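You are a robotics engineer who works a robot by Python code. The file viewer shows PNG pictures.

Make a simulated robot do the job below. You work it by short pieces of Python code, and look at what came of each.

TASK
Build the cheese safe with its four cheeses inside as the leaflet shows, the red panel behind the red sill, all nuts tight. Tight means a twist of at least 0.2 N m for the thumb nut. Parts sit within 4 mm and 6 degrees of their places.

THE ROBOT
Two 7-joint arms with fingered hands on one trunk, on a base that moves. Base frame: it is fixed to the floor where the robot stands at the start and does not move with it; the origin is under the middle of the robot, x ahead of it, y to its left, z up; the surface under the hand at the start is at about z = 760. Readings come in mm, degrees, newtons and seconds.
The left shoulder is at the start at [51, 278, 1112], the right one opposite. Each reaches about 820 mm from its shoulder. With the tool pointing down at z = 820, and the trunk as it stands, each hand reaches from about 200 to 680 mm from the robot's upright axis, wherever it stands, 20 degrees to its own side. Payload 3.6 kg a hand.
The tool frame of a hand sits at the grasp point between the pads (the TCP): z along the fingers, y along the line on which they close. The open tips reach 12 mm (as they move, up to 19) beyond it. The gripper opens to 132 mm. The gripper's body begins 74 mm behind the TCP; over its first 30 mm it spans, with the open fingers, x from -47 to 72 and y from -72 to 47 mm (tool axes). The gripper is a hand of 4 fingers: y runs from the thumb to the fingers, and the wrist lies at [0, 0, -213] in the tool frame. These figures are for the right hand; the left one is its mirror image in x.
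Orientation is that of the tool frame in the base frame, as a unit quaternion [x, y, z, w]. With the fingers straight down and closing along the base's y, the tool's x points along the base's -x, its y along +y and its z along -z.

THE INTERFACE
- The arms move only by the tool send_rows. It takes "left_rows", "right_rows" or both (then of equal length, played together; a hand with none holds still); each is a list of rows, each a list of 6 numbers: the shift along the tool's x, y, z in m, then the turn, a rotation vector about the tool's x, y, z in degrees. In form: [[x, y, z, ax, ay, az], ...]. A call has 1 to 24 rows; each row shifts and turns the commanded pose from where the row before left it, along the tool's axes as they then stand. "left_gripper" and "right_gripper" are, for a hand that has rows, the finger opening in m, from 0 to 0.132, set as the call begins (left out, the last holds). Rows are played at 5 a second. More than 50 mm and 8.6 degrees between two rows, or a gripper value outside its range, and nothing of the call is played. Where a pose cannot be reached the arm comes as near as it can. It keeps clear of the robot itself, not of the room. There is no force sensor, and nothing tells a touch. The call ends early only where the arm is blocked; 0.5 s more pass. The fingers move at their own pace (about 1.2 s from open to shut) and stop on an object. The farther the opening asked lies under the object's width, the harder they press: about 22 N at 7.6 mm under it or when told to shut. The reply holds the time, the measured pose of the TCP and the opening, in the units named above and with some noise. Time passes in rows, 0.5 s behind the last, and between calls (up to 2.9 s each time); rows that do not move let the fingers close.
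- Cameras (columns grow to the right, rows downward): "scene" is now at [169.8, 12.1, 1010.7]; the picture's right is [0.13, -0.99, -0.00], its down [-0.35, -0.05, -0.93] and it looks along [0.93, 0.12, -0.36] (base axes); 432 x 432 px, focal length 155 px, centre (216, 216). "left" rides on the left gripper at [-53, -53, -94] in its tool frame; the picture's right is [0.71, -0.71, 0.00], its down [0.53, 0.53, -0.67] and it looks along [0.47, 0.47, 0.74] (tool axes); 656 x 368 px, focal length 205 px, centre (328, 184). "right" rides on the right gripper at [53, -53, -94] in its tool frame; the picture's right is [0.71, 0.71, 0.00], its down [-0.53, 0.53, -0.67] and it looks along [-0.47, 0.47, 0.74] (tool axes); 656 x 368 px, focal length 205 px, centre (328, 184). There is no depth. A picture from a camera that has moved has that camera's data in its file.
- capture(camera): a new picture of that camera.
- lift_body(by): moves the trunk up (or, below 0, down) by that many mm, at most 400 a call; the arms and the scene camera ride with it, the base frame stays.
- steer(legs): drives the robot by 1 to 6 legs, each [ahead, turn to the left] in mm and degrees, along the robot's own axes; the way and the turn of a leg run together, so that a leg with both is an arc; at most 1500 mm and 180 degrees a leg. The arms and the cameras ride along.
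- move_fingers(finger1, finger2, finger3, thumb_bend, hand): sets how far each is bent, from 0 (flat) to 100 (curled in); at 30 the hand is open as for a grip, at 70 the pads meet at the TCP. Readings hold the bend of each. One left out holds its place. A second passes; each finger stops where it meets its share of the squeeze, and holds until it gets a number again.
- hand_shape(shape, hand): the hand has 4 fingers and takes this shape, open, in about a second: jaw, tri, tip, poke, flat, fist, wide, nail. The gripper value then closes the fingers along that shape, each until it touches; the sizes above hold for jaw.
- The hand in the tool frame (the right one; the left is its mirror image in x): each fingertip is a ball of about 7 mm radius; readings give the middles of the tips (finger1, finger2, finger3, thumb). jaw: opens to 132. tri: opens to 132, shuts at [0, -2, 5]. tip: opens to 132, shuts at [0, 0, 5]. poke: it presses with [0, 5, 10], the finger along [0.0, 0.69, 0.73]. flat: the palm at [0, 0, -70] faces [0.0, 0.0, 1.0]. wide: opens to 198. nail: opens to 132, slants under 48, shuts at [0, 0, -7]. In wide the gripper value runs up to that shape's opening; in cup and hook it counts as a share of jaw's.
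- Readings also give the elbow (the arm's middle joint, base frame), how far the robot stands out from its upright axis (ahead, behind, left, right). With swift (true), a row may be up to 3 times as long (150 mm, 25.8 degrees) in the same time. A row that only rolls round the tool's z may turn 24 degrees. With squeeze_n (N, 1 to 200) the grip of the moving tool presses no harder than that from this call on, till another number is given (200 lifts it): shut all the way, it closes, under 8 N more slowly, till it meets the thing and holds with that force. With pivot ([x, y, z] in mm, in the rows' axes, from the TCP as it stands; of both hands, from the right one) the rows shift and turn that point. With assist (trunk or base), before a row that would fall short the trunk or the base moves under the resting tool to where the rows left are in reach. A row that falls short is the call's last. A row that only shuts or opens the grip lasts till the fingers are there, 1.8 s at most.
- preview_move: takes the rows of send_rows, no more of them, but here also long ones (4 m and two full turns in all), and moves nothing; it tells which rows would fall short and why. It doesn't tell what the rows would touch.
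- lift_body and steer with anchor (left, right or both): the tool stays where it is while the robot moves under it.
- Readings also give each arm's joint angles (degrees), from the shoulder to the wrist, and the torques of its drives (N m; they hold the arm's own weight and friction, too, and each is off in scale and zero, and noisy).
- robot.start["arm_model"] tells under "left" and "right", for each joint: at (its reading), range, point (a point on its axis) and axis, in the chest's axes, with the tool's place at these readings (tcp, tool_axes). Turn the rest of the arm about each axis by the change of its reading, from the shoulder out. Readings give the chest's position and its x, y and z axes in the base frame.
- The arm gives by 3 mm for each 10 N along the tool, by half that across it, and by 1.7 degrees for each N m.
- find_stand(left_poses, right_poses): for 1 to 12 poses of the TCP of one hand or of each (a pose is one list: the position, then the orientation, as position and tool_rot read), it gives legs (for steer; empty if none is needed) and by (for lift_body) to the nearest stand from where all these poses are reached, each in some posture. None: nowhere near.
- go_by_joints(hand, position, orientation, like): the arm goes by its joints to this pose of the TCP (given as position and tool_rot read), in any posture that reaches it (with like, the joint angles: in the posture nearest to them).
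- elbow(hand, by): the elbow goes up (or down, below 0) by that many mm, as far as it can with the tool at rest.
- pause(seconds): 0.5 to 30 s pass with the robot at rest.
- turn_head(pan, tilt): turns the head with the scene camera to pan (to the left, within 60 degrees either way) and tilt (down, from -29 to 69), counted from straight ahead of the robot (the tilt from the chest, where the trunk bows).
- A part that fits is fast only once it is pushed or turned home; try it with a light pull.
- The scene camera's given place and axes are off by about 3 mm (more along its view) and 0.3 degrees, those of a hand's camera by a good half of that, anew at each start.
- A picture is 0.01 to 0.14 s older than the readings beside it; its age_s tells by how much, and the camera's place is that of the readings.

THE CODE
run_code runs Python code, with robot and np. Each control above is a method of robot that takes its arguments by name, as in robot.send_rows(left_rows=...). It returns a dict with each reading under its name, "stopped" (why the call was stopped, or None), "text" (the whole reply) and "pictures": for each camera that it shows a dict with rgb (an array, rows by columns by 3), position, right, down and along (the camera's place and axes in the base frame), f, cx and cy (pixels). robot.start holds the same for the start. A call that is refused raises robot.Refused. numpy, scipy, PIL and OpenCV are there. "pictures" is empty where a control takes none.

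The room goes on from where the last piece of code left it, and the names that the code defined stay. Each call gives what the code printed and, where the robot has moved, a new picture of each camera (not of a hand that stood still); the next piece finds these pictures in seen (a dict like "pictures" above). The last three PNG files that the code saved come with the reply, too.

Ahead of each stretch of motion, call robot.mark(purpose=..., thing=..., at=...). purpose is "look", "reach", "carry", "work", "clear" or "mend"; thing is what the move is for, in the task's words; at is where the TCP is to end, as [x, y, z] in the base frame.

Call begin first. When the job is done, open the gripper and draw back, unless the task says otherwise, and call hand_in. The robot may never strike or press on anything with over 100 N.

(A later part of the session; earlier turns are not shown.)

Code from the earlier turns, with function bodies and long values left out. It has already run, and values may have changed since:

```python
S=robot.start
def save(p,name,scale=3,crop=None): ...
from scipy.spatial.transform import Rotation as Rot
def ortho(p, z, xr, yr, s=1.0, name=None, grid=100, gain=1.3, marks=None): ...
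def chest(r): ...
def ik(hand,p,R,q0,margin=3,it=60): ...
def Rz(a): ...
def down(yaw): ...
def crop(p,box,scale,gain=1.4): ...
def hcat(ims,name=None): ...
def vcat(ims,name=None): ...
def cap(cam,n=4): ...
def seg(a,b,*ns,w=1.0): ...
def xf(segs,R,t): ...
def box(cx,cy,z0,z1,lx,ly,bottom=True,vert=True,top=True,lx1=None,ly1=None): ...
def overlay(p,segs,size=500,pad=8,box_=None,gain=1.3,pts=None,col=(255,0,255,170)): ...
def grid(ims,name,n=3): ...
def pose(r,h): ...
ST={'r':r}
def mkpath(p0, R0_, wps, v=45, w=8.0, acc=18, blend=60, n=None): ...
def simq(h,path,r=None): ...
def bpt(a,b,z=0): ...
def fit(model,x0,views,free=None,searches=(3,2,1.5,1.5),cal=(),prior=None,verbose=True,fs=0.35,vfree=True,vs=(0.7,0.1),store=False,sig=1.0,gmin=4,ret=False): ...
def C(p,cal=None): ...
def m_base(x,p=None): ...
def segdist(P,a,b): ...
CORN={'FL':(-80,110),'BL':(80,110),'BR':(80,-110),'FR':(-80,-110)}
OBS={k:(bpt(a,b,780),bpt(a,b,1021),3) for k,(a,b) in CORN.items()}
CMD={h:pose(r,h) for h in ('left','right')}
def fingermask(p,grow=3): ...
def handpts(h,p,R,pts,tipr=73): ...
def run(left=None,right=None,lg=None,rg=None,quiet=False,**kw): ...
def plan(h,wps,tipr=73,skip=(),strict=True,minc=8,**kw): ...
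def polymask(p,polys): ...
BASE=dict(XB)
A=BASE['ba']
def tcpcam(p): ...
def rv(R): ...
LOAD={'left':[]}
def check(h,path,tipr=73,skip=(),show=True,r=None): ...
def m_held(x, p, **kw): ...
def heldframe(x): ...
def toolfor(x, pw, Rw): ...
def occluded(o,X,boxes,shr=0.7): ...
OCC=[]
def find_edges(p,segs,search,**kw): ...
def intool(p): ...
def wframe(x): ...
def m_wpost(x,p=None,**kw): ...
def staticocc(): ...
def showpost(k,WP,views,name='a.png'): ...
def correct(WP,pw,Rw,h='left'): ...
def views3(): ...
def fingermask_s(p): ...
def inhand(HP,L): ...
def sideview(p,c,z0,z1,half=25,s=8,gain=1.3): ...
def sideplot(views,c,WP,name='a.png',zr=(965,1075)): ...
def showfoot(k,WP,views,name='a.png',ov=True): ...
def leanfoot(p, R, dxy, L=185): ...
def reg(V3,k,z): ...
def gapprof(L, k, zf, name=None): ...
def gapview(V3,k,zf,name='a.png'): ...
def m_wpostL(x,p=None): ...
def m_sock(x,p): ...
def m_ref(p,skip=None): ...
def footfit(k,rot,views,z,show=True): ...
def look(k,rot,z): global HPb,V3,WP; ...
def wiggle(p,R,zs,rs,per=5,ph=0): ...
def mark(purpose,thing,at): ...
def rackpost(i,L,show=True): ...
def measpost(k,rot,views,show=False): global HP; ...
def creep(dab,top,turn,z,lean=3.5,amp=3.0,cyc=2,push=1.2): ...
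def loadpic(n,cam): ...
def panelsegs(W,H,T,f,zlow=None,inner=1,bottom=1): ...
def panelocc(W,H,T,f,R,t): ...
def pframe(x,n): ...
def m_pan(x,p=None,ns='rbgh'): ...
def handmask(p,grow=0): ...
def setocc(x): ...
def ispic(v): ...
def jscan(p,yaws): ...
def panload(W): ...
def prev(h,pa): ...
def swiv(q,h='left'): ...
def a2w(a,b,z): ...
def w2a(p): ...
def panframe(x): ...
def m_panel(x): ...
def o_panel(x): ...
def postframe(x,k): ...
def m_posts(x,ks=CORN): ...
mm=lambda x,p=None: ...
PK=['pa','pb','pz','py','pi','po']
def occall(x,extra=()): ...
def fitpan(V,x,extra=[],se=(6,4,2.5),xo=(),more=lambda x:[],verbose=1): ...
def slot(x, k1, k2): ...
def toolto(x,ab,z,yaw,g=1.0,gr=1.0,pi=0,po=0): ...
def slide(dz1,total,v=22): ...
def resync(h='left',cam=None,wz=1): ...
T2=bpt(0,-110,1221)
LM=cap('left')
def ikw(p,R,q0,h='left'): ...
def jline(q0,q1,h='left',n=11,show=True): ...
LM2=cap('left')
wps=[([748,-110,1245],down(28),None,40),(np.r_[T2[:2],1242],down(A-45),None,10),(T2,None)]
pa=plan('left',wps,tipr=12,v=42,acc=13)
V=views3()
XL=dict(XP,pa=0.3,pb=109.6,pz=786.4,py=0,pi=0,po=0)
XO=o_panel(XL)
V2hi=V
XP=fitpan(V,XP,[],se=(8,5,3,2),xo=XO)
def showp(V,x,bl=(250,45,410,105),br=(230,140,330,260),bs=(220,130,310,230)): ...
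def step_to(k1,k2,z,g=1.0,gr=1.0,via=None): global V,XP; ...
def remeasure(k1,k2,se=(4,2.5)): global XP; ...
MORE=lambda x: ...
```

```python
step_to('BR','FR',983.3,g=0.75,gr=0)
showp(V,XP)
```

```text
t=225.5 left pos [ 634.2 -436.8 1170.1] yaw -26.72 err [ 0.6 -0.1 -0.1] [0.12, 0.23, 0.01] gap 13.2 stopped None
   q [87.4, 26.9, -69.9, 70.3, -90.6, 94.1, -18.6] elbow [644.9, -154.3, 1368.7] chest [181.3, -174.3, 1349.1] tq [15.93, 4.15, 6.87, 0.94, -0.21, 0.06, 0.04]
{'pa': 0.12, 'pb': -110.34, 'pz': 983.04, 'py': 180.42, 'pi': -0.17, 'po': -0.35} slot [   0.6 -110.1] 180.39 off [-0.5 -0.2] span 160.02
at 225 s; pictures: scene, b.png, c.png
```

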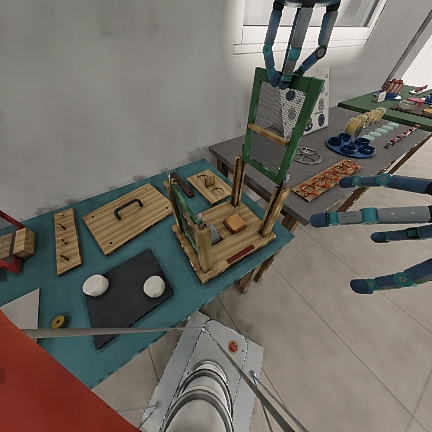

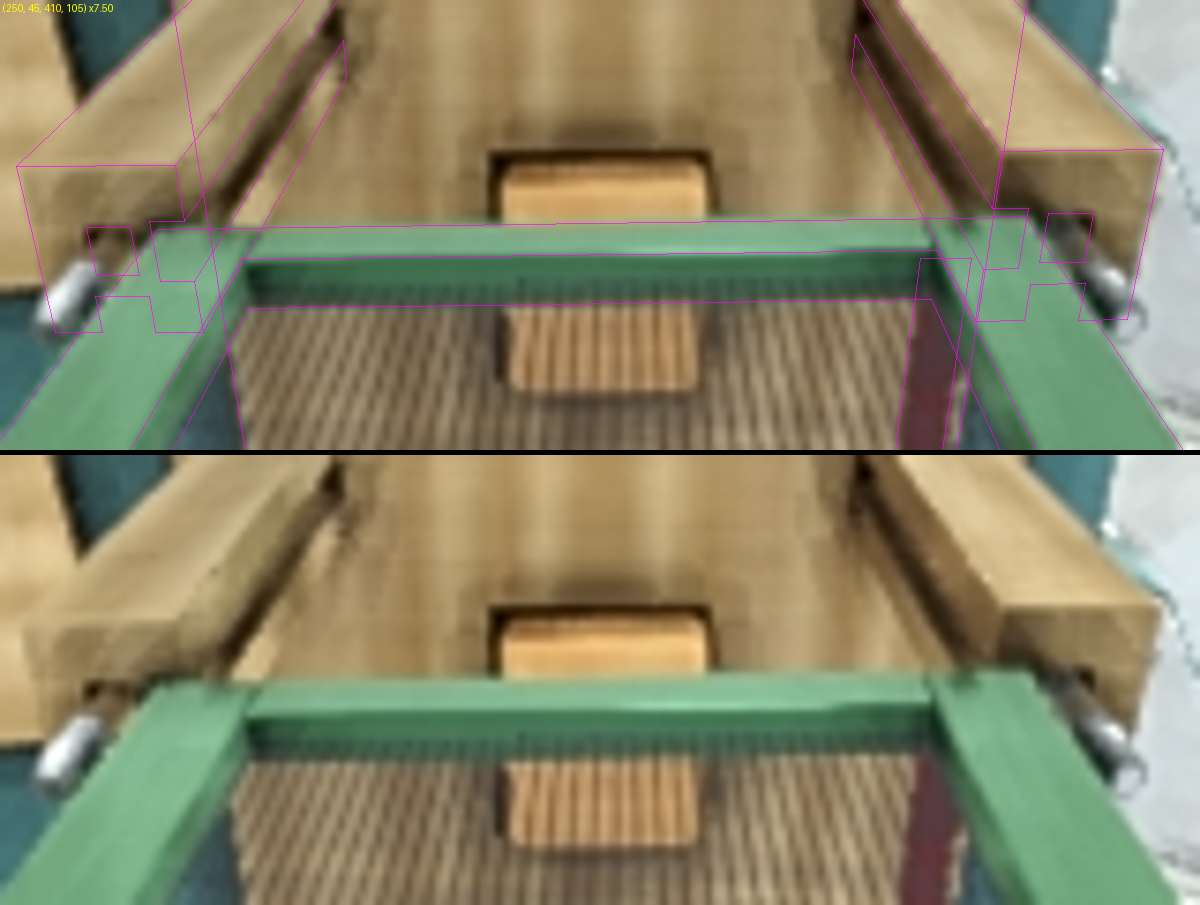

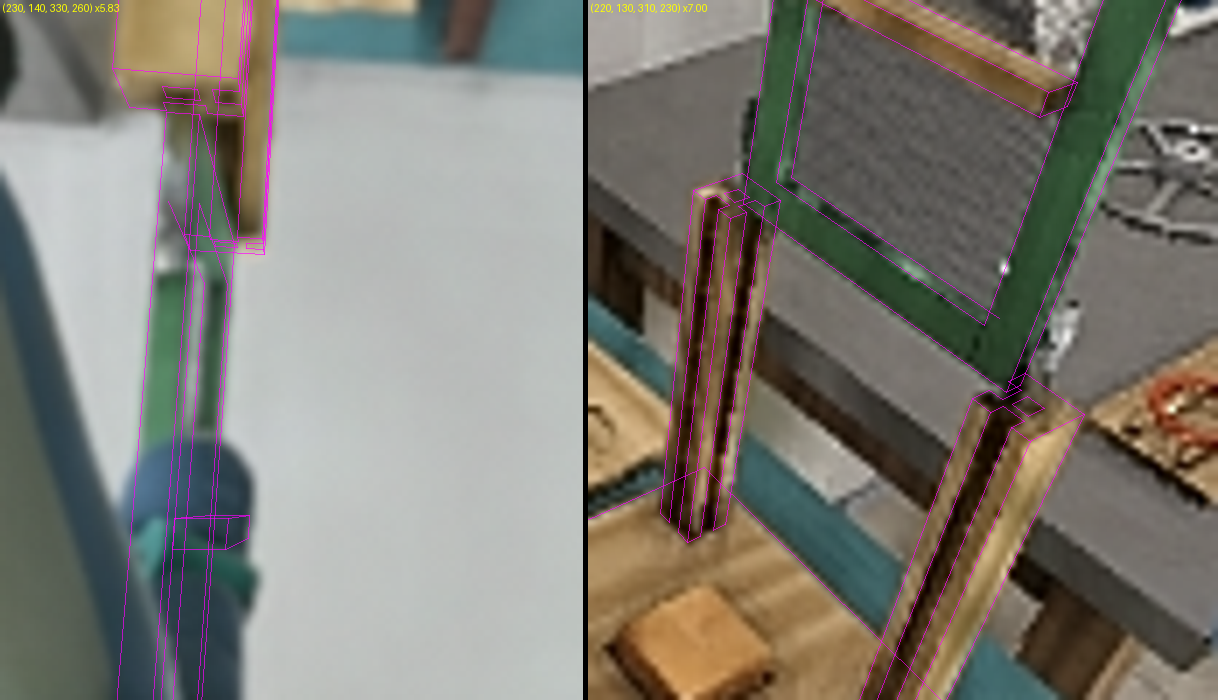

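```python
def enter(k1,k2,dz=7,g=0.5):
    global XP,V
    ab,yw=slot(XP,k1,k2);pA,RA=toolto(XP,ab,XP['pz']-1.5,yw,g=g,gr=0)
    run([(pA-[0,0,d],RA) for d in np.linspace(0,dz-1.5,4)])
    V=views3();XP.update(pz=XP['pz']-dz);remeasure(k1,k2)
mark('carry','green side panel',CMD['left'][0]-[0,0,196])
enter('BR','FR');showp(V,XP)
```

```text
t=226.8 left pos [ 635.3 -437.  1163. ] yaw -26.72 err [ 1.5 -0.5 -0.2] [0.12, 0.23, 0.01] gap 13.3 stopped None
   q [86.8, 26.8, -70.2, 70.5, -91.0, 93.5, -18.5] elbow [645.2, -152.2, 1369.6] chest [181.3, -174.2, 1349.1] tq [15.5, 4.78, 6.88, 1.17, -0.22, 0.03, 0.02]
{'pa': 0.83, 'pb': -110.16, 'pz': 976.36, 'py': 180.52, 'pi': -0.11, 'po': -0.25} slot [   0.8 -110.3] 180.46 off [0.  0.1] span 159.78
at 227 s; pictures: scene, left, b.png, c.png
```

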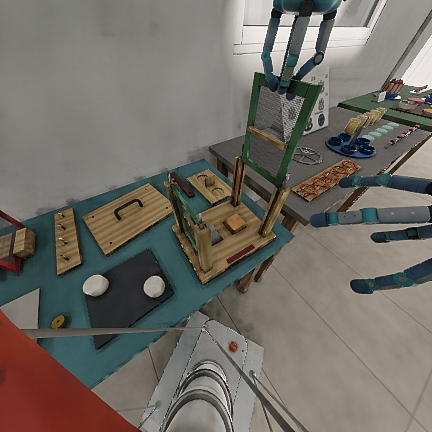

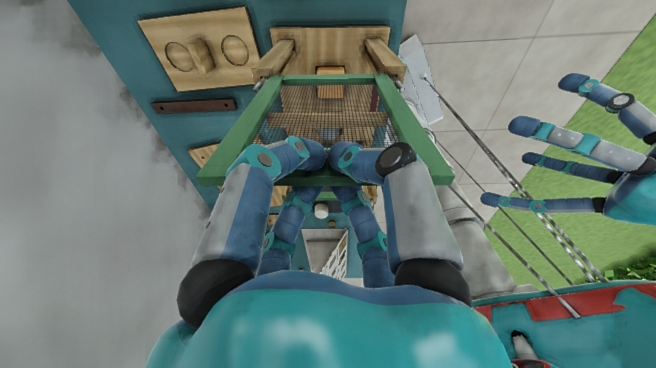

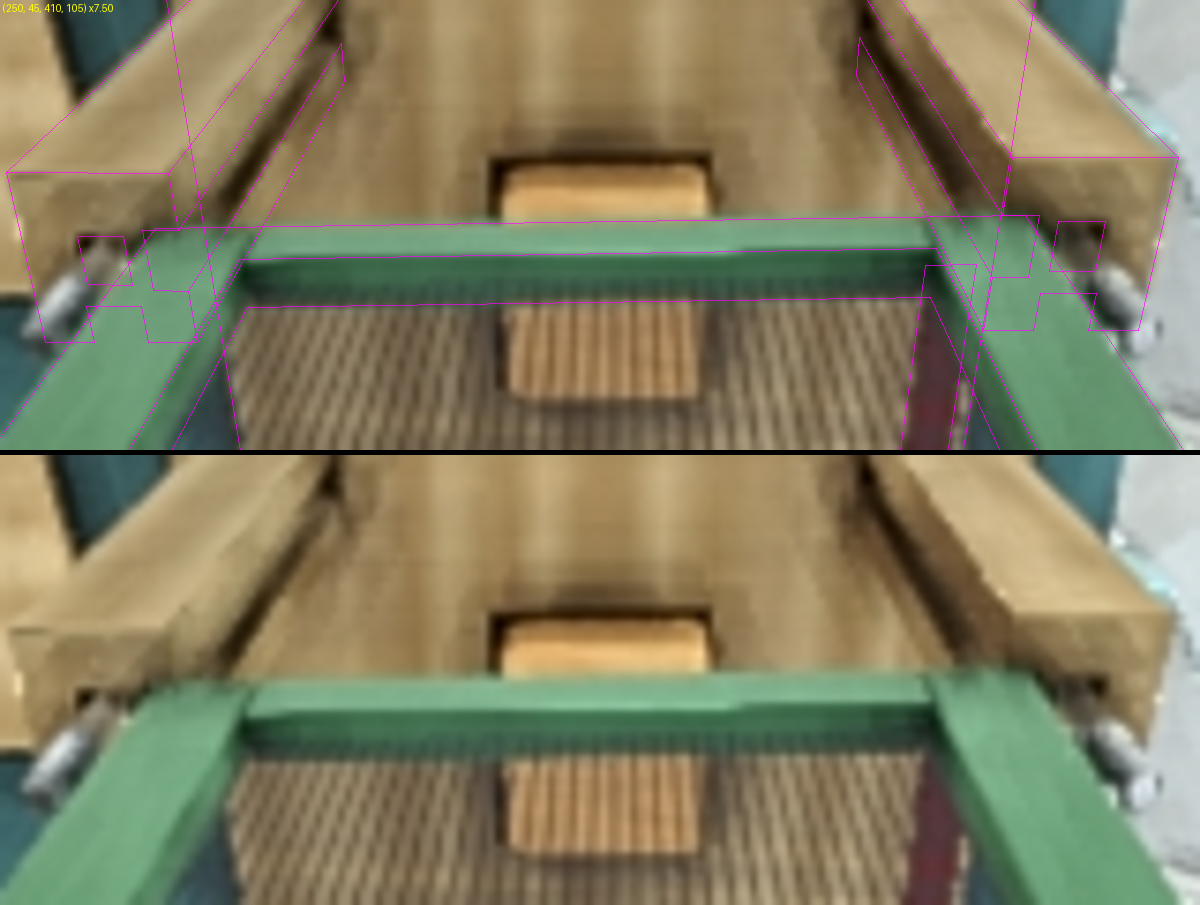

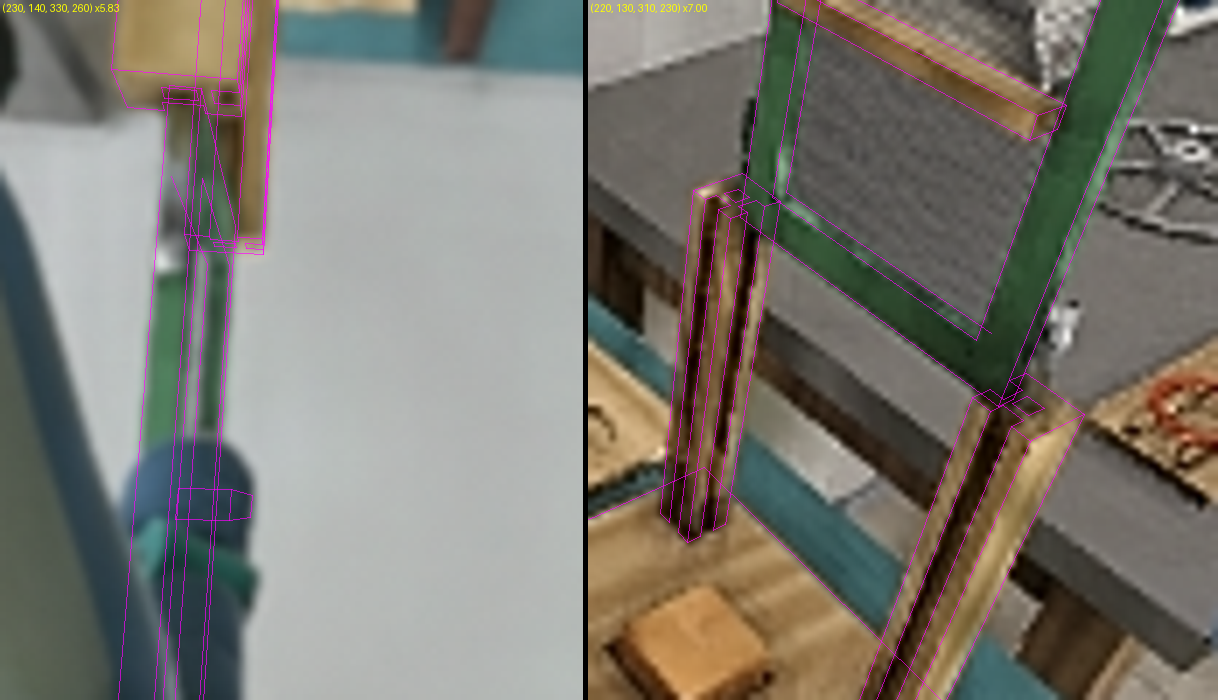

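```python
VS1=V
def godown(zend=786.4):
    global V
    p0,R0_=CMD['left'];pe=p0-[0,0,XP['pz']-zend]
    run(mkpath(p0,R0_,[(pe+[0,0,14],None,22,0),(pe,None,6)],acc=6))
    V=views3();XP.update(pz=zend)
godown();remeasure('BR','FR')
hcat([overlay(V[2],mm(XP),size=700,box_=(230,0,450,220)),overlay(V[1],mm(XP),size=700,box_=(150,130,310,290))],'c.png')
VS2=V
```

```text
t=230.1 left pos [ 634.2 -436.4  973.8] yaw -26.82 err [0.4 0.1 0.6] [0.13, -0.24, -0.1] gap 13.6 stopped None
   q [72.3, 17.2, -79.5, 58.0, -101.4, 76.4, -23.5] elbow [618.5, -166.5, 1271.3] chest [181.0, -173.9, 1349.1] tq [14.2, 2.68, 5.48, 2.05, -0.04, -0.02, 0.05]
{'pa': 1.0, 'pb': -110.17, 'pz': 787.72, 'py': 180.54, 'pi': -0.02, 'po': -0.14} slot [   0.6 -110.2] 180.22 off [0.4 0.1] span 160.31
at 230 s; pictures: scene, left, c.png
```

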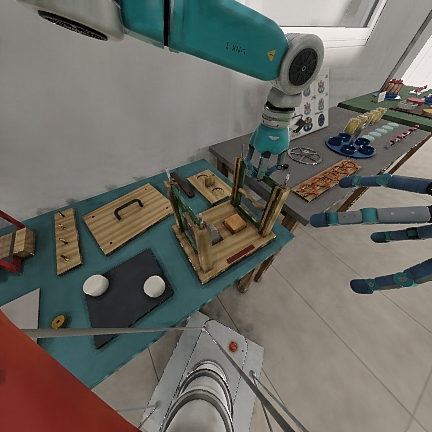

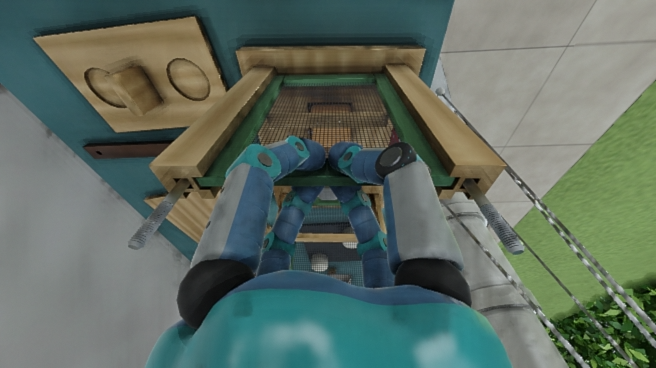

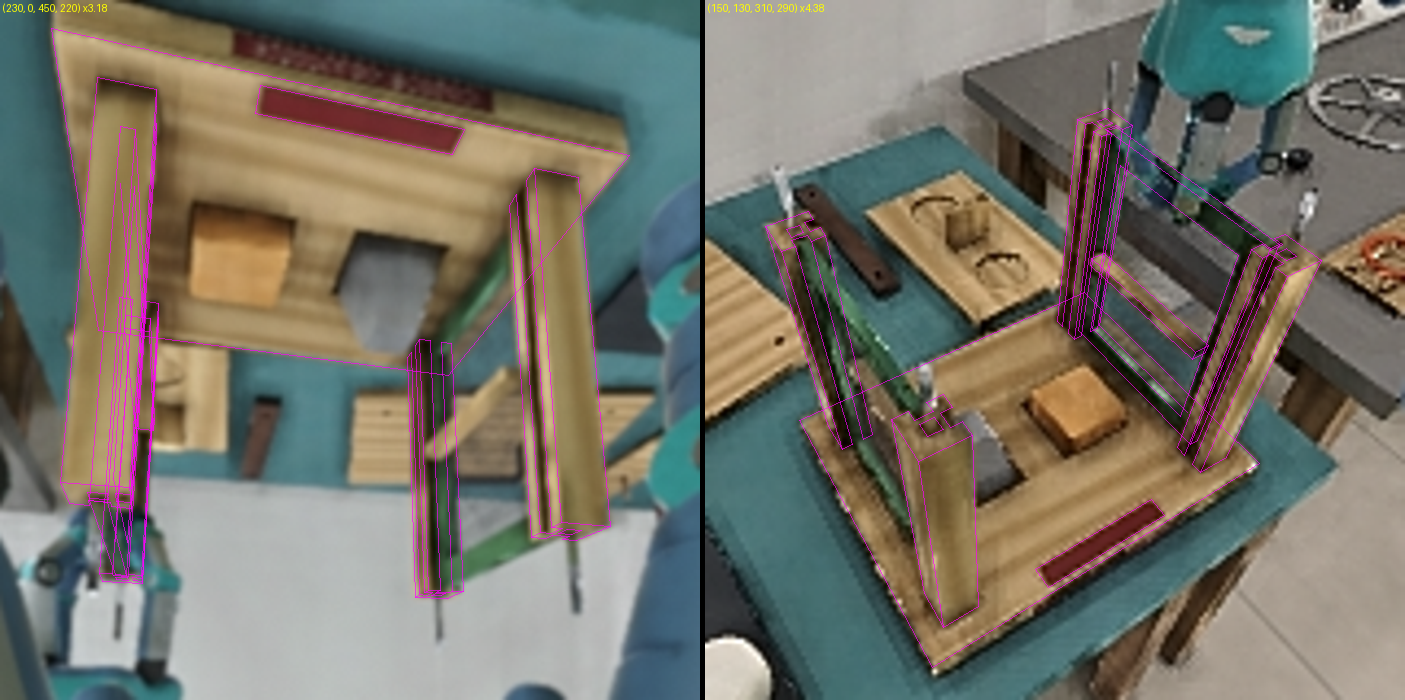

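```python
hcat([ortho(C(VS1[0]),771,(740,1020),(-470,-160),2,grid=50),ortho(C(VS2[0]),771,(740,1020),(-470,-160),2,grid=50)],'a.png')
hcat([ortho(C(LM),771,(740,1020),(-470,-160),2,grid=50),ortho(C(VS2[1]),771,(740,1020),(-470,-160),2,grid=50)],'b.png')
crop(VS2[0],(20,5,250,170),5).save('c.png')
```

```text
at 230 s; pictures: a.png, b.png, c.png
```

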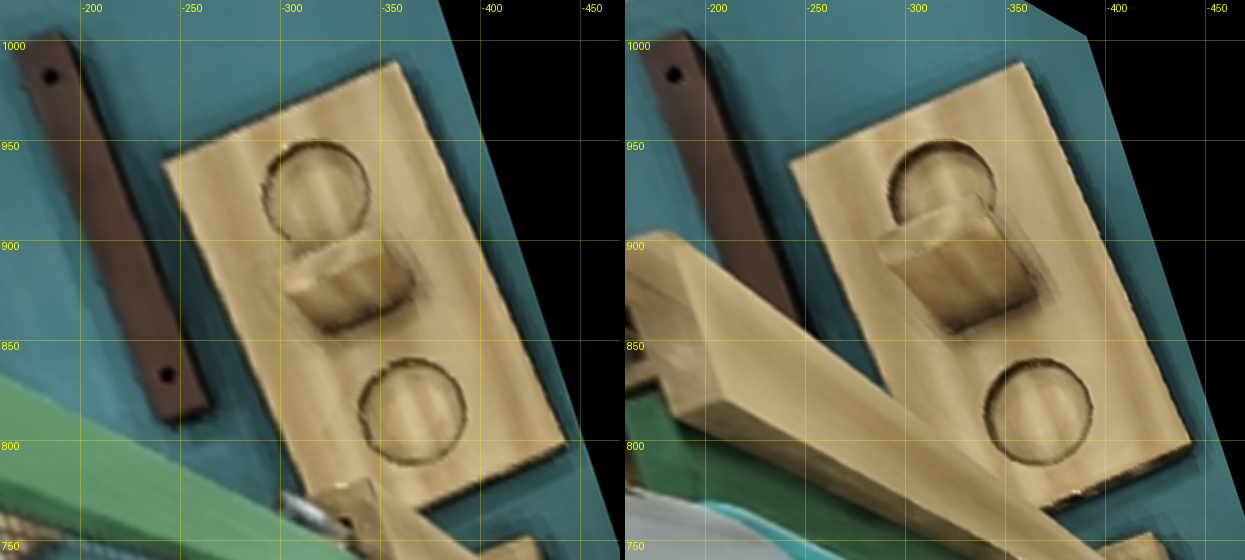

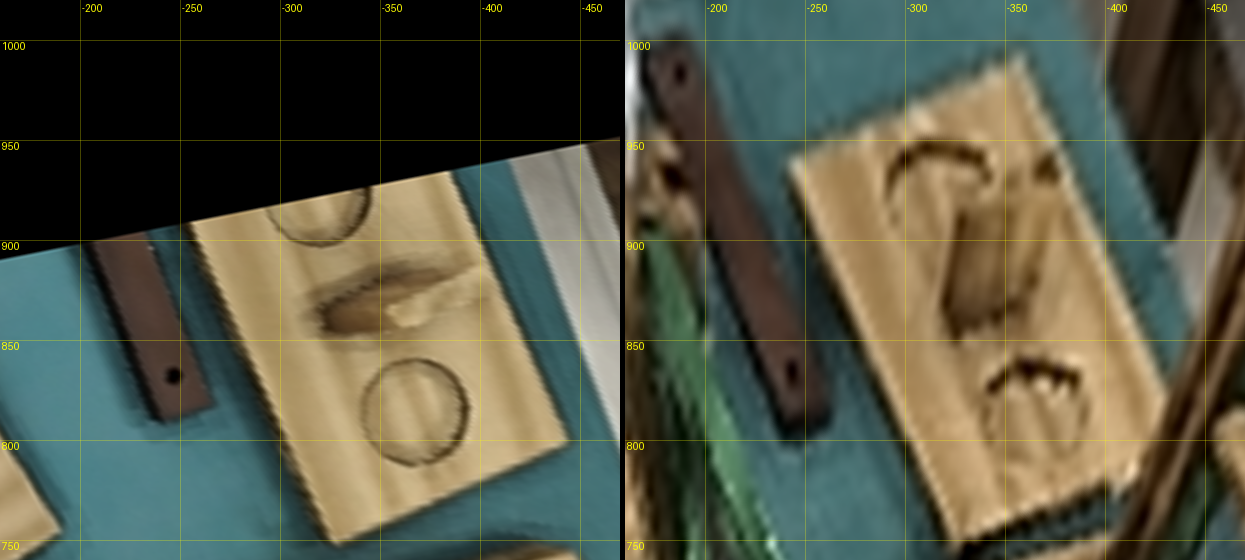

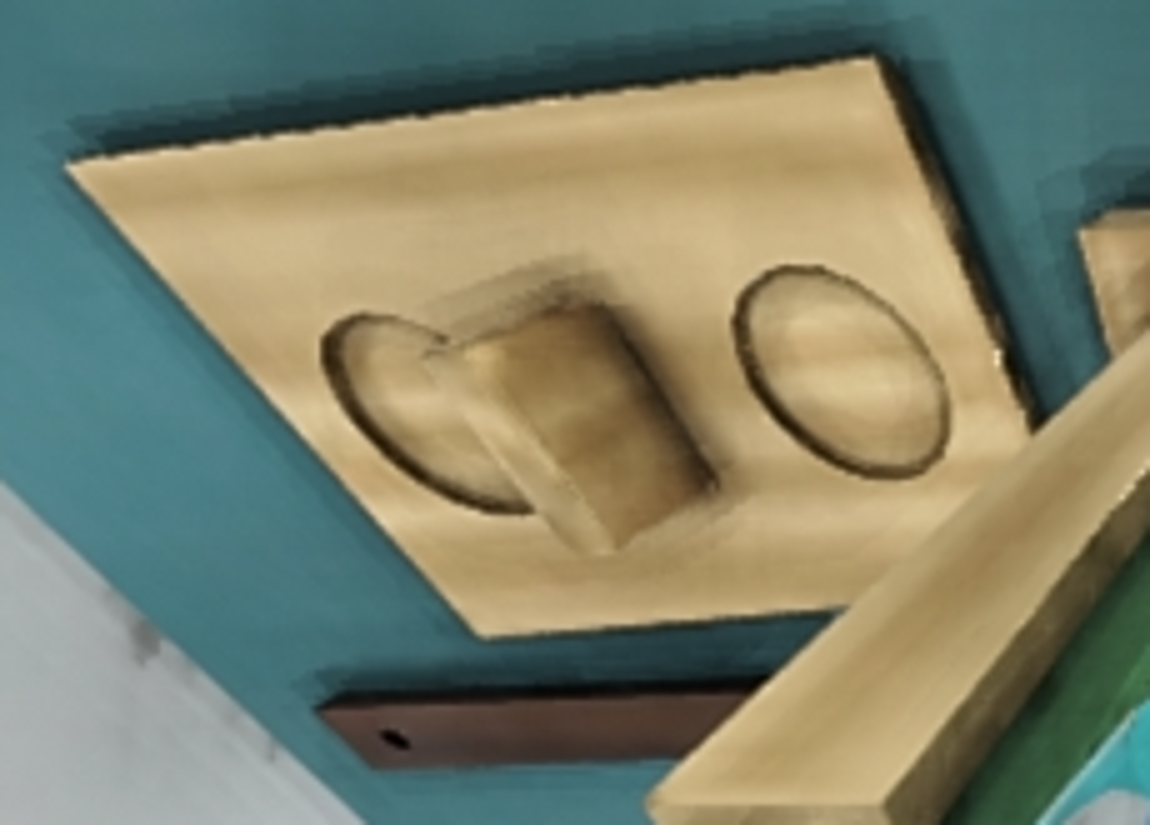

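```python
def circ(cx,cy,z,r,n=20,w=1.0):
    t=np.linspace(0,2*np.pi,n+1);return [seg((cx+r*np.cos(t[i]),cy+r*np.sin(t[i]),z),(cx+r*np.cos(t[i+1]),cy+r*np.sin(t[i+1]),z),(0,0,1),w=w) for i in range(n)]
def shelfsegs(x,tab=1,pock=1):
    s=box(0,0,-x['st'],0,x['sL'],x['sW'],bottom=False,vert=False)
    if tab:s+=box(0,0,0,x['th'],x['tt'],x['tw'],bottom=False)
    if pock:s+=circ(x['sp'],0,0,x['sr'],w=.7)+circ(-x['sp'],0,0,x['sr'],w=.7)
    return s
def shframe(x): return Rot.from_rotvec(np.radians([x.get('stx',0),x.get('sty',0),0])).as_matrix()@Rz(x['sa']),np.array([x['sx'],x['sy'],x['sz']])
def m_shelf(x,p=None,**k): return xf(shelfsegs(x,**k),*shframe(x))
def strapsegs(x): return box(0,0,-x['kt'],0,x['kL'],x['kW'],bottom=False,vert=False)+circ(x['kp'],0,0,x['kr'],10)+circ(-x['kp'],0,0,x['kr'],10)
def m_strap(x,n='1'): return xf(strapsegs(x),Rz(x['ka'+n]),np.array([x['kx'+n],x['ky'+n],x['kz']]))
SH=dict(sx=869,sy=-342,sz=771,sa=24.1,sL=208,sW=127,st=9,th=40,tt=14,tw=46,sp=60,sr=26.5,kx1=908,ky1=-214,ka1=21.2,kz=770,kt=8,kL=204,kW=26,kp=80,kr=4)
XR=dict(XP,pa=0.7,pb=-110.2,pz=786.4,py=180.3,pi=0,po=0);XO=o_panel(XL)+o_panel(XR)
for q in (LM,LM2):q['mask']=fingermask(q)
hi=[V2hi[0],VS1[0],LM,LM2]
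for q in hi:
    q['mask']=q['mask']|polymask(q,[[(275,72),(385,72),(458,178),(458,190),(192,190),(192,178)]])
VSH=[V2hi[0],VS1[0],VS2[0],LM,VS2[1],VS2[2]]
OCC[:]=staticocc()+XO+[(Rz(24),np.array([869,-342,791.]),(6,22,19))]
LM['vs']=(2,.2)
SH=fit(lambda x,p:m_shelf(x)+m_strap(x)+m_base(BASE),SH,VSH,free=[k for k in SH if k not in('st','kt','kr')],searches=(4,3,2,1.5),prior={'sz':3,'kz':3})
grid([overlay(q,m_shelf(SH)+m_strap(SH),size=600) for q in VSH],'a.png',3)
```

```text
sx=868.37(0.44), sy=-340.30(0.33), sz=770.53(0.56), sa=23.62(0.08), sL=208.97(0.48), sW=128.06(0.27), th=44.25(0.34), tt=13.50(0.42), tw=48.62(0.45), sp=59.74(0.26), sr=27.54(0.17), kx1=905.91(0.67), ky1=-213.86(0.56), ka1=21.28(0.18), kz=772.90(0.69), kL=200.31(1.32), kW=26.13(0.35), kp=79.91(0.56)
  res [(549, 0.19), (544, 0.14), (838, 0.19), (409, 0.12), (358, 0.14), (477, 0.19)]
at 230 s; pictures: a.png
```

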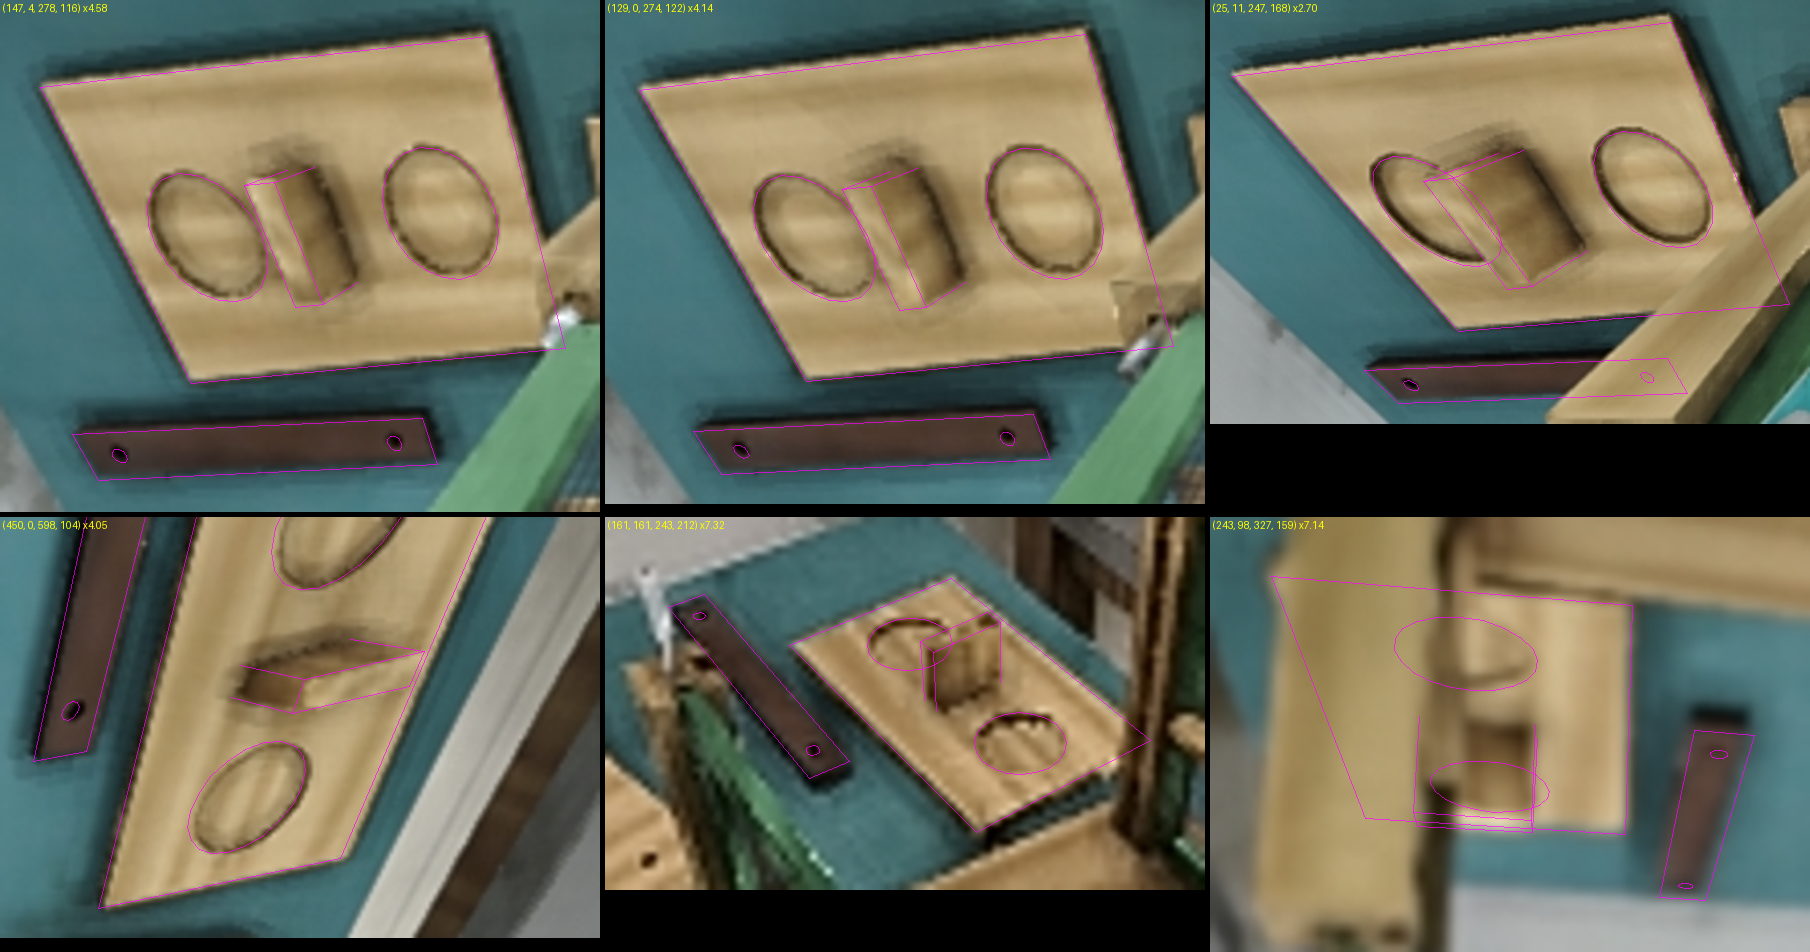

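```python
cp,cR=chest(ST['r'])
def ikz(p,R,dz,q0=(72,30,-75,50,-100,80,0),h='left'):
    return ik(h,cR.T@(np.array(p,float)-cp-[0,0,dz]),cR.T@R,np.array(q0,float),margin=3,it=300)
def tilt(R,deg,az):
    # lean the tool so that the fingers point towards azimuth az
    ax=np.array([np.sin(np.radians(az)),-np.cos(np.radians(az)),0]);return Rot.from_rotvec(ax*np.radians(deg)).as_matrix()@R
for nm,p,yw in [('shelf',[868.4,-340.3,800],23.6),('strap1',[905.9,-213.9,772],21.3)]:
    for tl in (0,8,15):
        print(nm,tl,[(dz,round(ikz(p,tilt(down(yw),tl,-30),dz)[1]),round(ikz(p,tilt(down(yw),tl,-30),dz)[0][3])) for dz in (0,-100,-150,-200,-250,-300)])
print(robot.find_stand(left_poses=[[868.4,-340.3,800]+Rot.from_matrix(down(23.6)).as_quat().tolist()])['text'])
print(np.round(tilt(down(0),10,0)[:,2],2))
```

```text
shelf 0 [(0, 349, 5), (-100, 455, 5), (-150, 100, 17), (-200, 92, 8), (-250, 14, 25), (-300, 4, 8)]
shelf 8 [(0, 173, 55), (-100, 25, 6), (-150, 10, 20), (-200, 0, 27), (-250, 0, 38), (-300, 0, 44)]
shelf 15 [(0, 227, 5), (-100, 7, 6), (-150, 0, 35), (-200, 0, 47), (-250, 0, 54), (-300, 0, 57)]
strap1 0 [(0, 793, 5), (-100, 101, 17), (-150, 18, 5), (-200, 0, 19), (-250, 0, 36), (-300, 0, 43)]
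strap1 8 [(0, 251, 5), (-100, 15, 5), (-150, 0, 33), (-200, 0, 47), (-250, 0, 54), (-300, 0, 59)]
strap1 15 [(0, 141, 13), (-100, 0, 32), (-150, 0, 49), (-200, 0, 59), (-250, 0, 65), (-300, 0, 69)]
legs: [[75.0, 0.0], [0.0, -15.0]]
by: -200.0
[ 0.2  0.  -1. ]
at 230 s; pictures: scene
```

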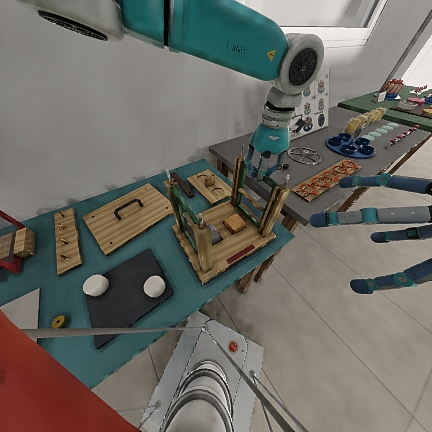

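```python
OBS['g2']=(bpt(-70,-110,976),bpt(70,-110,976),5)
LOAD['left']=[]
RS=tilt(down(SH['sa']-45),17,SH['sa']-90)
tabc=np.array([SH['sx'],SH['sy'],799.])     # where the fingertips' middles go
PS=tabc-RS[:,2]*4
p0,R0_=CMD['left'];DZ=210
wps=[(np.r_[p0[:2],1065],None,30,30),(PS-RS[:,2]*40+[0,0,DZ],RS)]
pa=plan('left',wps,tipr=32,skip=('g2',),strict=False)
o=simq('left',pa);print(np.round(o[-1][0]))
rl=dict(ST['r']);rl['chest position']=list(np.array(rl['chest position'])-[0,0,DZ]);rl['left_joint angles']=o[-1][0]
check('left',[(PS-RS[:,2]*d,RS) for d in (40,20,0)],32,r=rl)
P_,rad,nm=handpts('left',PS,RS,simq('left',[(PS-RS[:,2]*40,RS),(PS,RS)],rl)[-1][2],32)
for k in ('BL','BR','FL','postBL','postBR','g1'):
    d=segdist(P_,*OBS[k][:2])-rad-OBS[k][2];print(k,round(d.min()),nm[d.argmin()])
print([np.round(p) for p,_ in pa])
```

```text
left 11 rows; ik err 0.2 end q [ 67.8  44.8 -68.3  58.  -95.9  63.9 -48.2] elbow [ 685.3  -30.5 1303.5] near {'postBR': (38, 'tip', 0), 'postFR': (35, 'tip', 0), 'BR': (29, 'tip', 5)}
[ 68.  45. -68.  58. -96.  64. -48.]
left 3 rows; ik err 0.2 end q [ 66.4  38.7 -68.7  48.2 -95.8  60.7 -53. ] elbow [ 674.8  -56.1 1072.8] near {}
BL 60 forearm
BR 118 finger
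FL 188 upper
postBL 68 forearm
postBR 103 finger
g1 84 forearm
[array([ 634., -437.,  982.]), array([ 634., -437., 1006.]), array([ 634., -437., 1035.]), array([ 644., -432., 1060.]), array([ 679., -415., 1062.]), array([ 718., -397., 1060.]), array([ 757., -378., 1057.]), array([ 797., -360., 1055.]), array([ 833., -343., 1053.]), array([ 856., -332., 1052.]), array([ 863., -329., 1051.])]
at 230 s; pictures: scene
```

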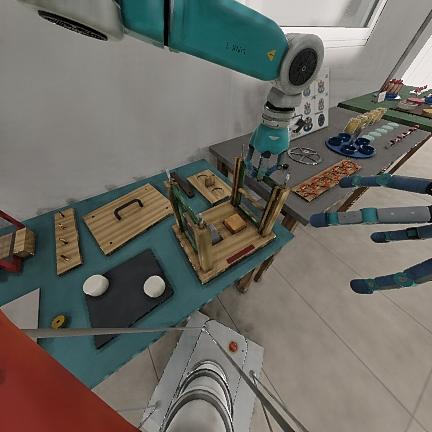

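```python
p0,R0_=CMD['left']
run([(p0-[0,0,1.3],R0_)],quiet=True)
mark('clear','green side panel',np.r_[p0[:2],1065])
run([CMD['left']],lg=50,quiet=True)
p0,R0_=CMD['left']
wps=[(np.r_[p0[:2],1068],None,30,30),(PS-RS[:,2]*40+[0,0,DZ],RS)]
pa=plan('left',wps,tipr=32,skip=('g2',))
mark('reach','shelf',PS)
r=run(pa)
rl=dict(r);rl['chest position']=list(np.array(rl['chest position'])-[0,0,DZ])
P_,rad,nm=handpts('left',PS,RS,simq('left',[(PS-RS[:,2]*40,RS),(PS,RS)],rl)[-1][2],32)
for k in ('BL','BR','FL','postBL','postBR','g1'):
    d=segdist(P_,*OBS[k][:2])-rad-OBS[k][2];print(k,round(d.min()),nm[d.argmin()])
LS1=cap('left');V=views3();VE=V
save(V[1],'a.png',2)
```

```text
left 11 rows; ik err 0.2 end q [ 67.8  44.9 -68.3  58.1 -95.9  63.9 -48.1] elbow [ 685.6  -30.2 1303.5] near {'postBR': (38, 'tip', 0), 'postFR': (35, 'tip', 0), 'BR': (32, 'tip', 5)}
t=234.7 left pos [ 864.3 -326.9 1051. ] yaw -22.56 err [ 1.1  1.6 -0.1] [0.26, 0.11, 0.06] gap 50.7 stopped None
   q [68.1, 45.5, -68.8, 58.9, -95.5, 64.0, -47.7] elbow [687.4, -28.5, 1303.3] chest [181.2, -174.3, 1349.1] tq [16.19, 5.25, 6.21, 1.45, -0.27, -0.14, 0.06]
BL 61 forearm
BR 118 finger
FL 188 upper
postBL 69 forearm
postBR 103 finger
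g1 84 forearm
at 235 s; pictures: scene, left, a.png
```

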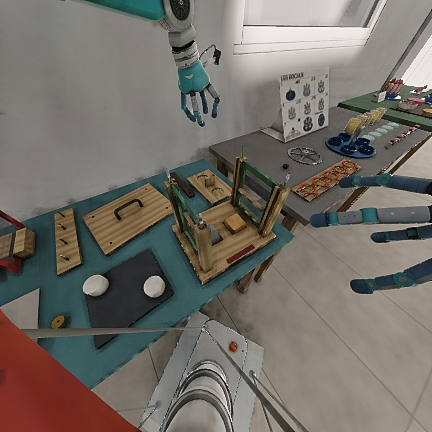

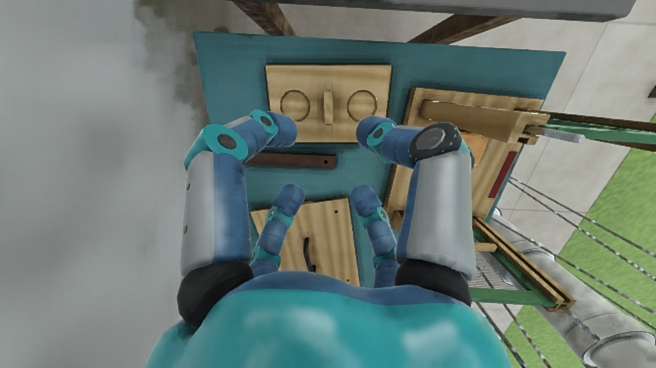

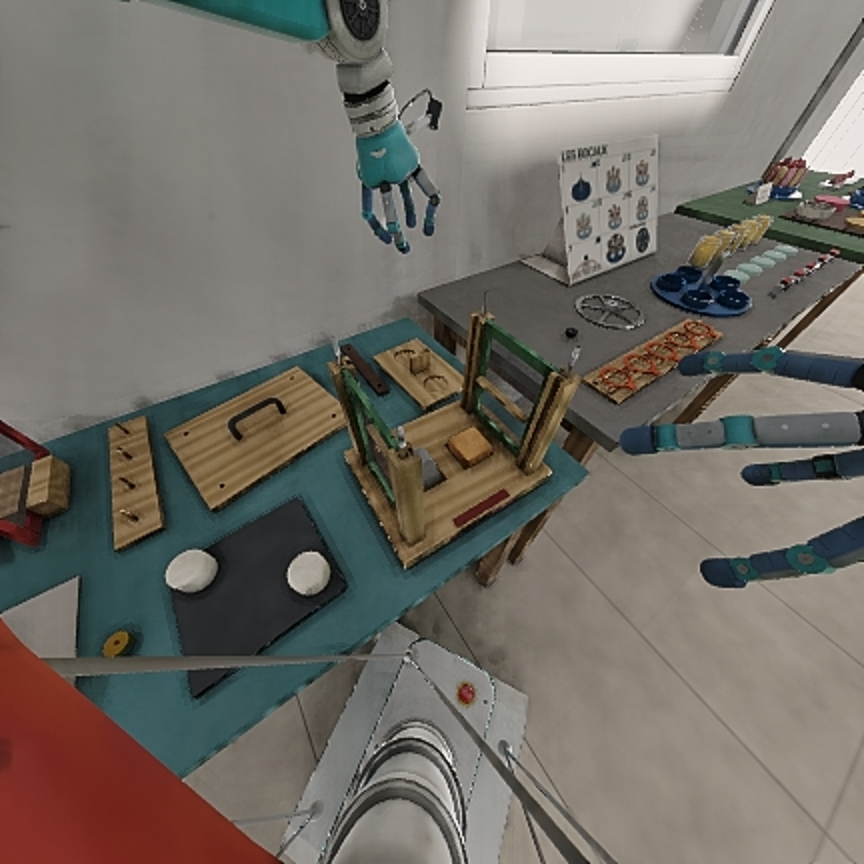

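```python
def liftb(by,**kw):
    old={h:pose(ST['r'],h)[0] for h in CMD};c0=np.array(ST['r']['chest position'])
    r=robot.lift_body(by=by,**kw);ST['r']=r
    print(r['stopped'],[l for l in r['text'].split('\n') if l.split(':')[0] not in S and 'joints allow' not in l],'chest',r['chest position'],r['chest axes'][2],r['clock'])
    for h in CMD:
        p,R=pose(r,h);print(h,np.round(p,1),'moved',np.round(p-old[h],1),'rot err',rv(R@CMD[h][1].T),r[h+'_joint angles']);CMD[h]=(p,CMD[h][1])
    return r
r=liftb(-DZ)
LS2=cap('left');LS2['mask']=fingermask(LS2,4)
OCC[:]=staticocc()+XO+[(Rz(24),np.array([868.4,-340.3,792.]),(6,22,20))]
x=fit(lambda x,p:m_shelf(x),SH,[LS2],free=['sx','sy','sa','sz'],searches=(6,4,2,1.5),vfree=False,prior={'sz':2})
overlay(LS2,m_shelf(x),size=1200,box_=(90,0,560,300)).save('a.png');print(tcpcam(LS2)[0],PS-RS[:,2]*40)
```

```text
None [] chest [186.1, -178.6, 1139.6] [0.0259, -0.0202, 0.9995] 237.9
left [ 863.7 -328.4  842.8] moved [  -0.6   -1.5 -208.2] rot err [ 0.2 -0.   0.1] [69.2, 47.6, -68.6, 62.3, -96.1, 64.0, -45.8]
right [ 392.2 -458.2  834.6] moved [  -0.4    0.3 -209.4] rot err [-0.2  0.   0.2] [46.9, 55.0, -66.7, 132.1, 51.2, -54.8, -28.4]
sx=870.25(0.07), sy=-341.93(0.06), sa=23.70(0.05), sz=767.94(0.13)
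  res [(520, 0.14)]
[ 865.2 -328.2  839.8] [ 863.2 -328.5  841.1]
at 238 s; pictures: scene, right, left, a.png
```

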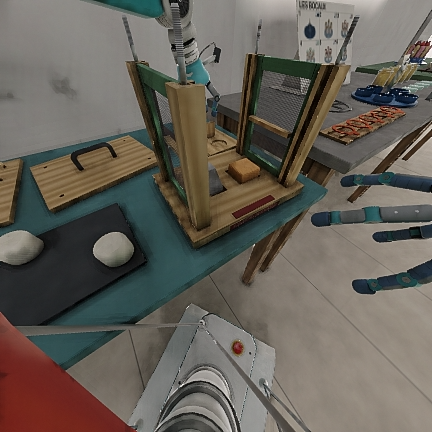

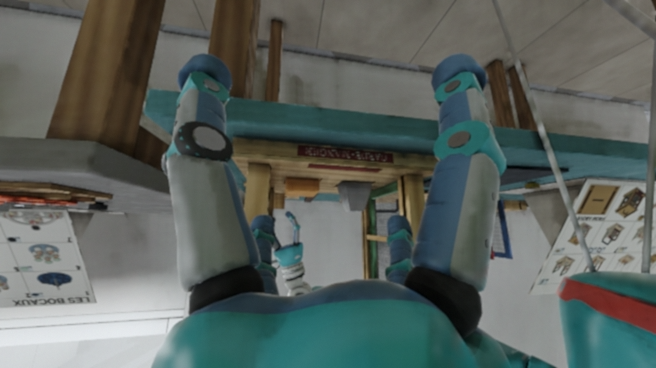

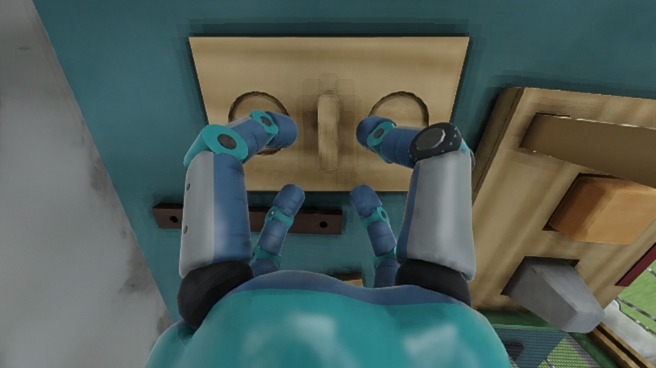

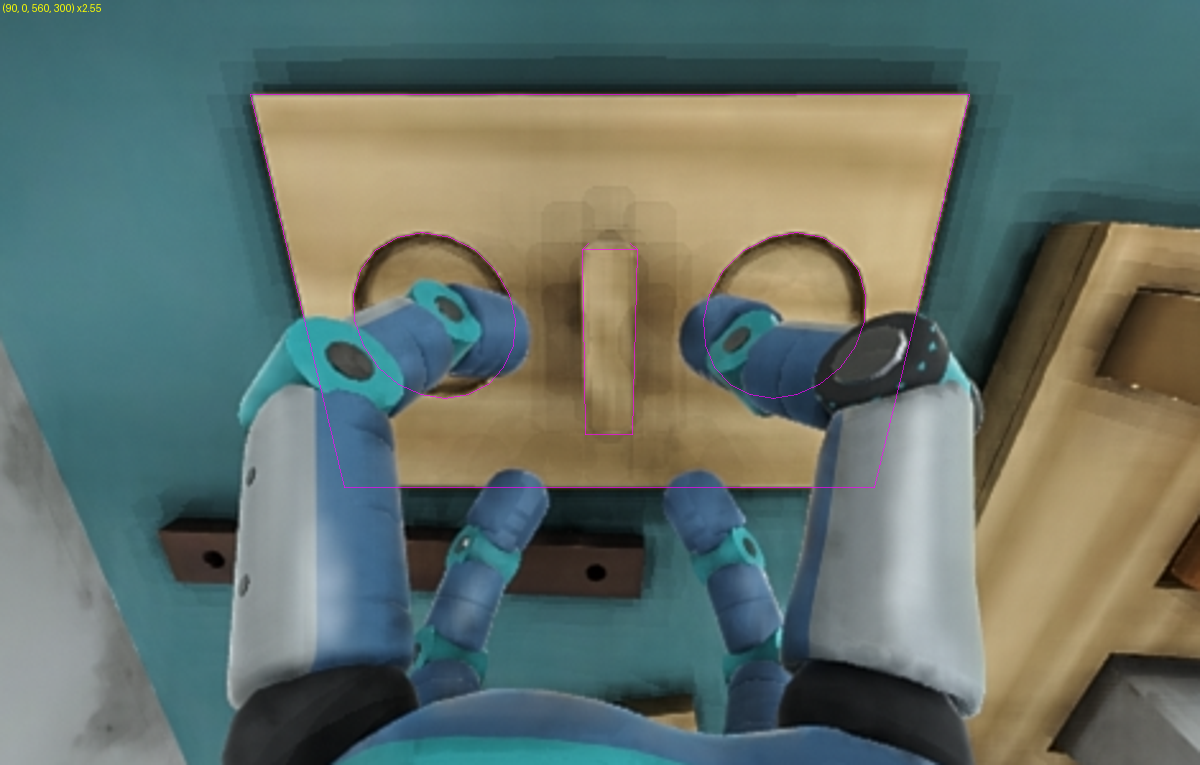

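```python
p0,R0_=CMD['left']
d=np.array([x['sx'],x['sy'],x['sz']+28.5])-RS[:,2]*4-tcpcam(LS2)[0];print(d)
run(mkpath(p0,R0_,[(p0+d,None,16)],acc=10),quiet=True)
r=run([CMD['left']],lg=15)
print(r['left_fingertips'],r['left_bend'])
LS3=cap('left');LS3['mask']=fingermask(LS3,4)
x=fit(lambda x,p:m_shelf(x,tab=0),dict(SH,stx=0,sty=0),[LS3],free=['sx','sy','sa','sz','stx','sty'],searches=(6,4,2,1.5),vfree=False)
overlay(LS3,m_shelf(x),size=1200,box_=(90,0,560,300)).save('a.png');print(tcpcam(LS3)[0])
```

```text
[  4.6 -12.7 -39.6]
t=241.0 left pos [ 868.3 -342.7  802.5] yaw -22.56 err [ 0.  -1.6 -0.7] [0.26, 0.11, 0.06] gap 26.2 stopped None
   q [67.8, 41.0, -69.3, 52.4, -96.4, 60.7, -50.1] elbow [682.5, -51.9, 1075.5] chest [186.2, -178.7, 1139.5] tq [17.01, 6.3, 6.21, 1.53, -0.21, -0.2, 0.06]
[[-14.3, -0.2, 3.4], [0.7, 14.6, 2.8], [15.9, -0.1, 3.0], [-0.4, -15.4, 2.8]] [66.0, 66.0, 65.0, 63.0]
sx=869.65(0.36), sy=-341.73(0.17), sa=23.57(0.05), sz=770.85(0.12), stx=-0.38(0.17), sty=0.14(0.26)
  res [(323, 0.1)]
[ 870.4 -342.4  800.8]
at 241 s; pictures: scene, left, a.png
```

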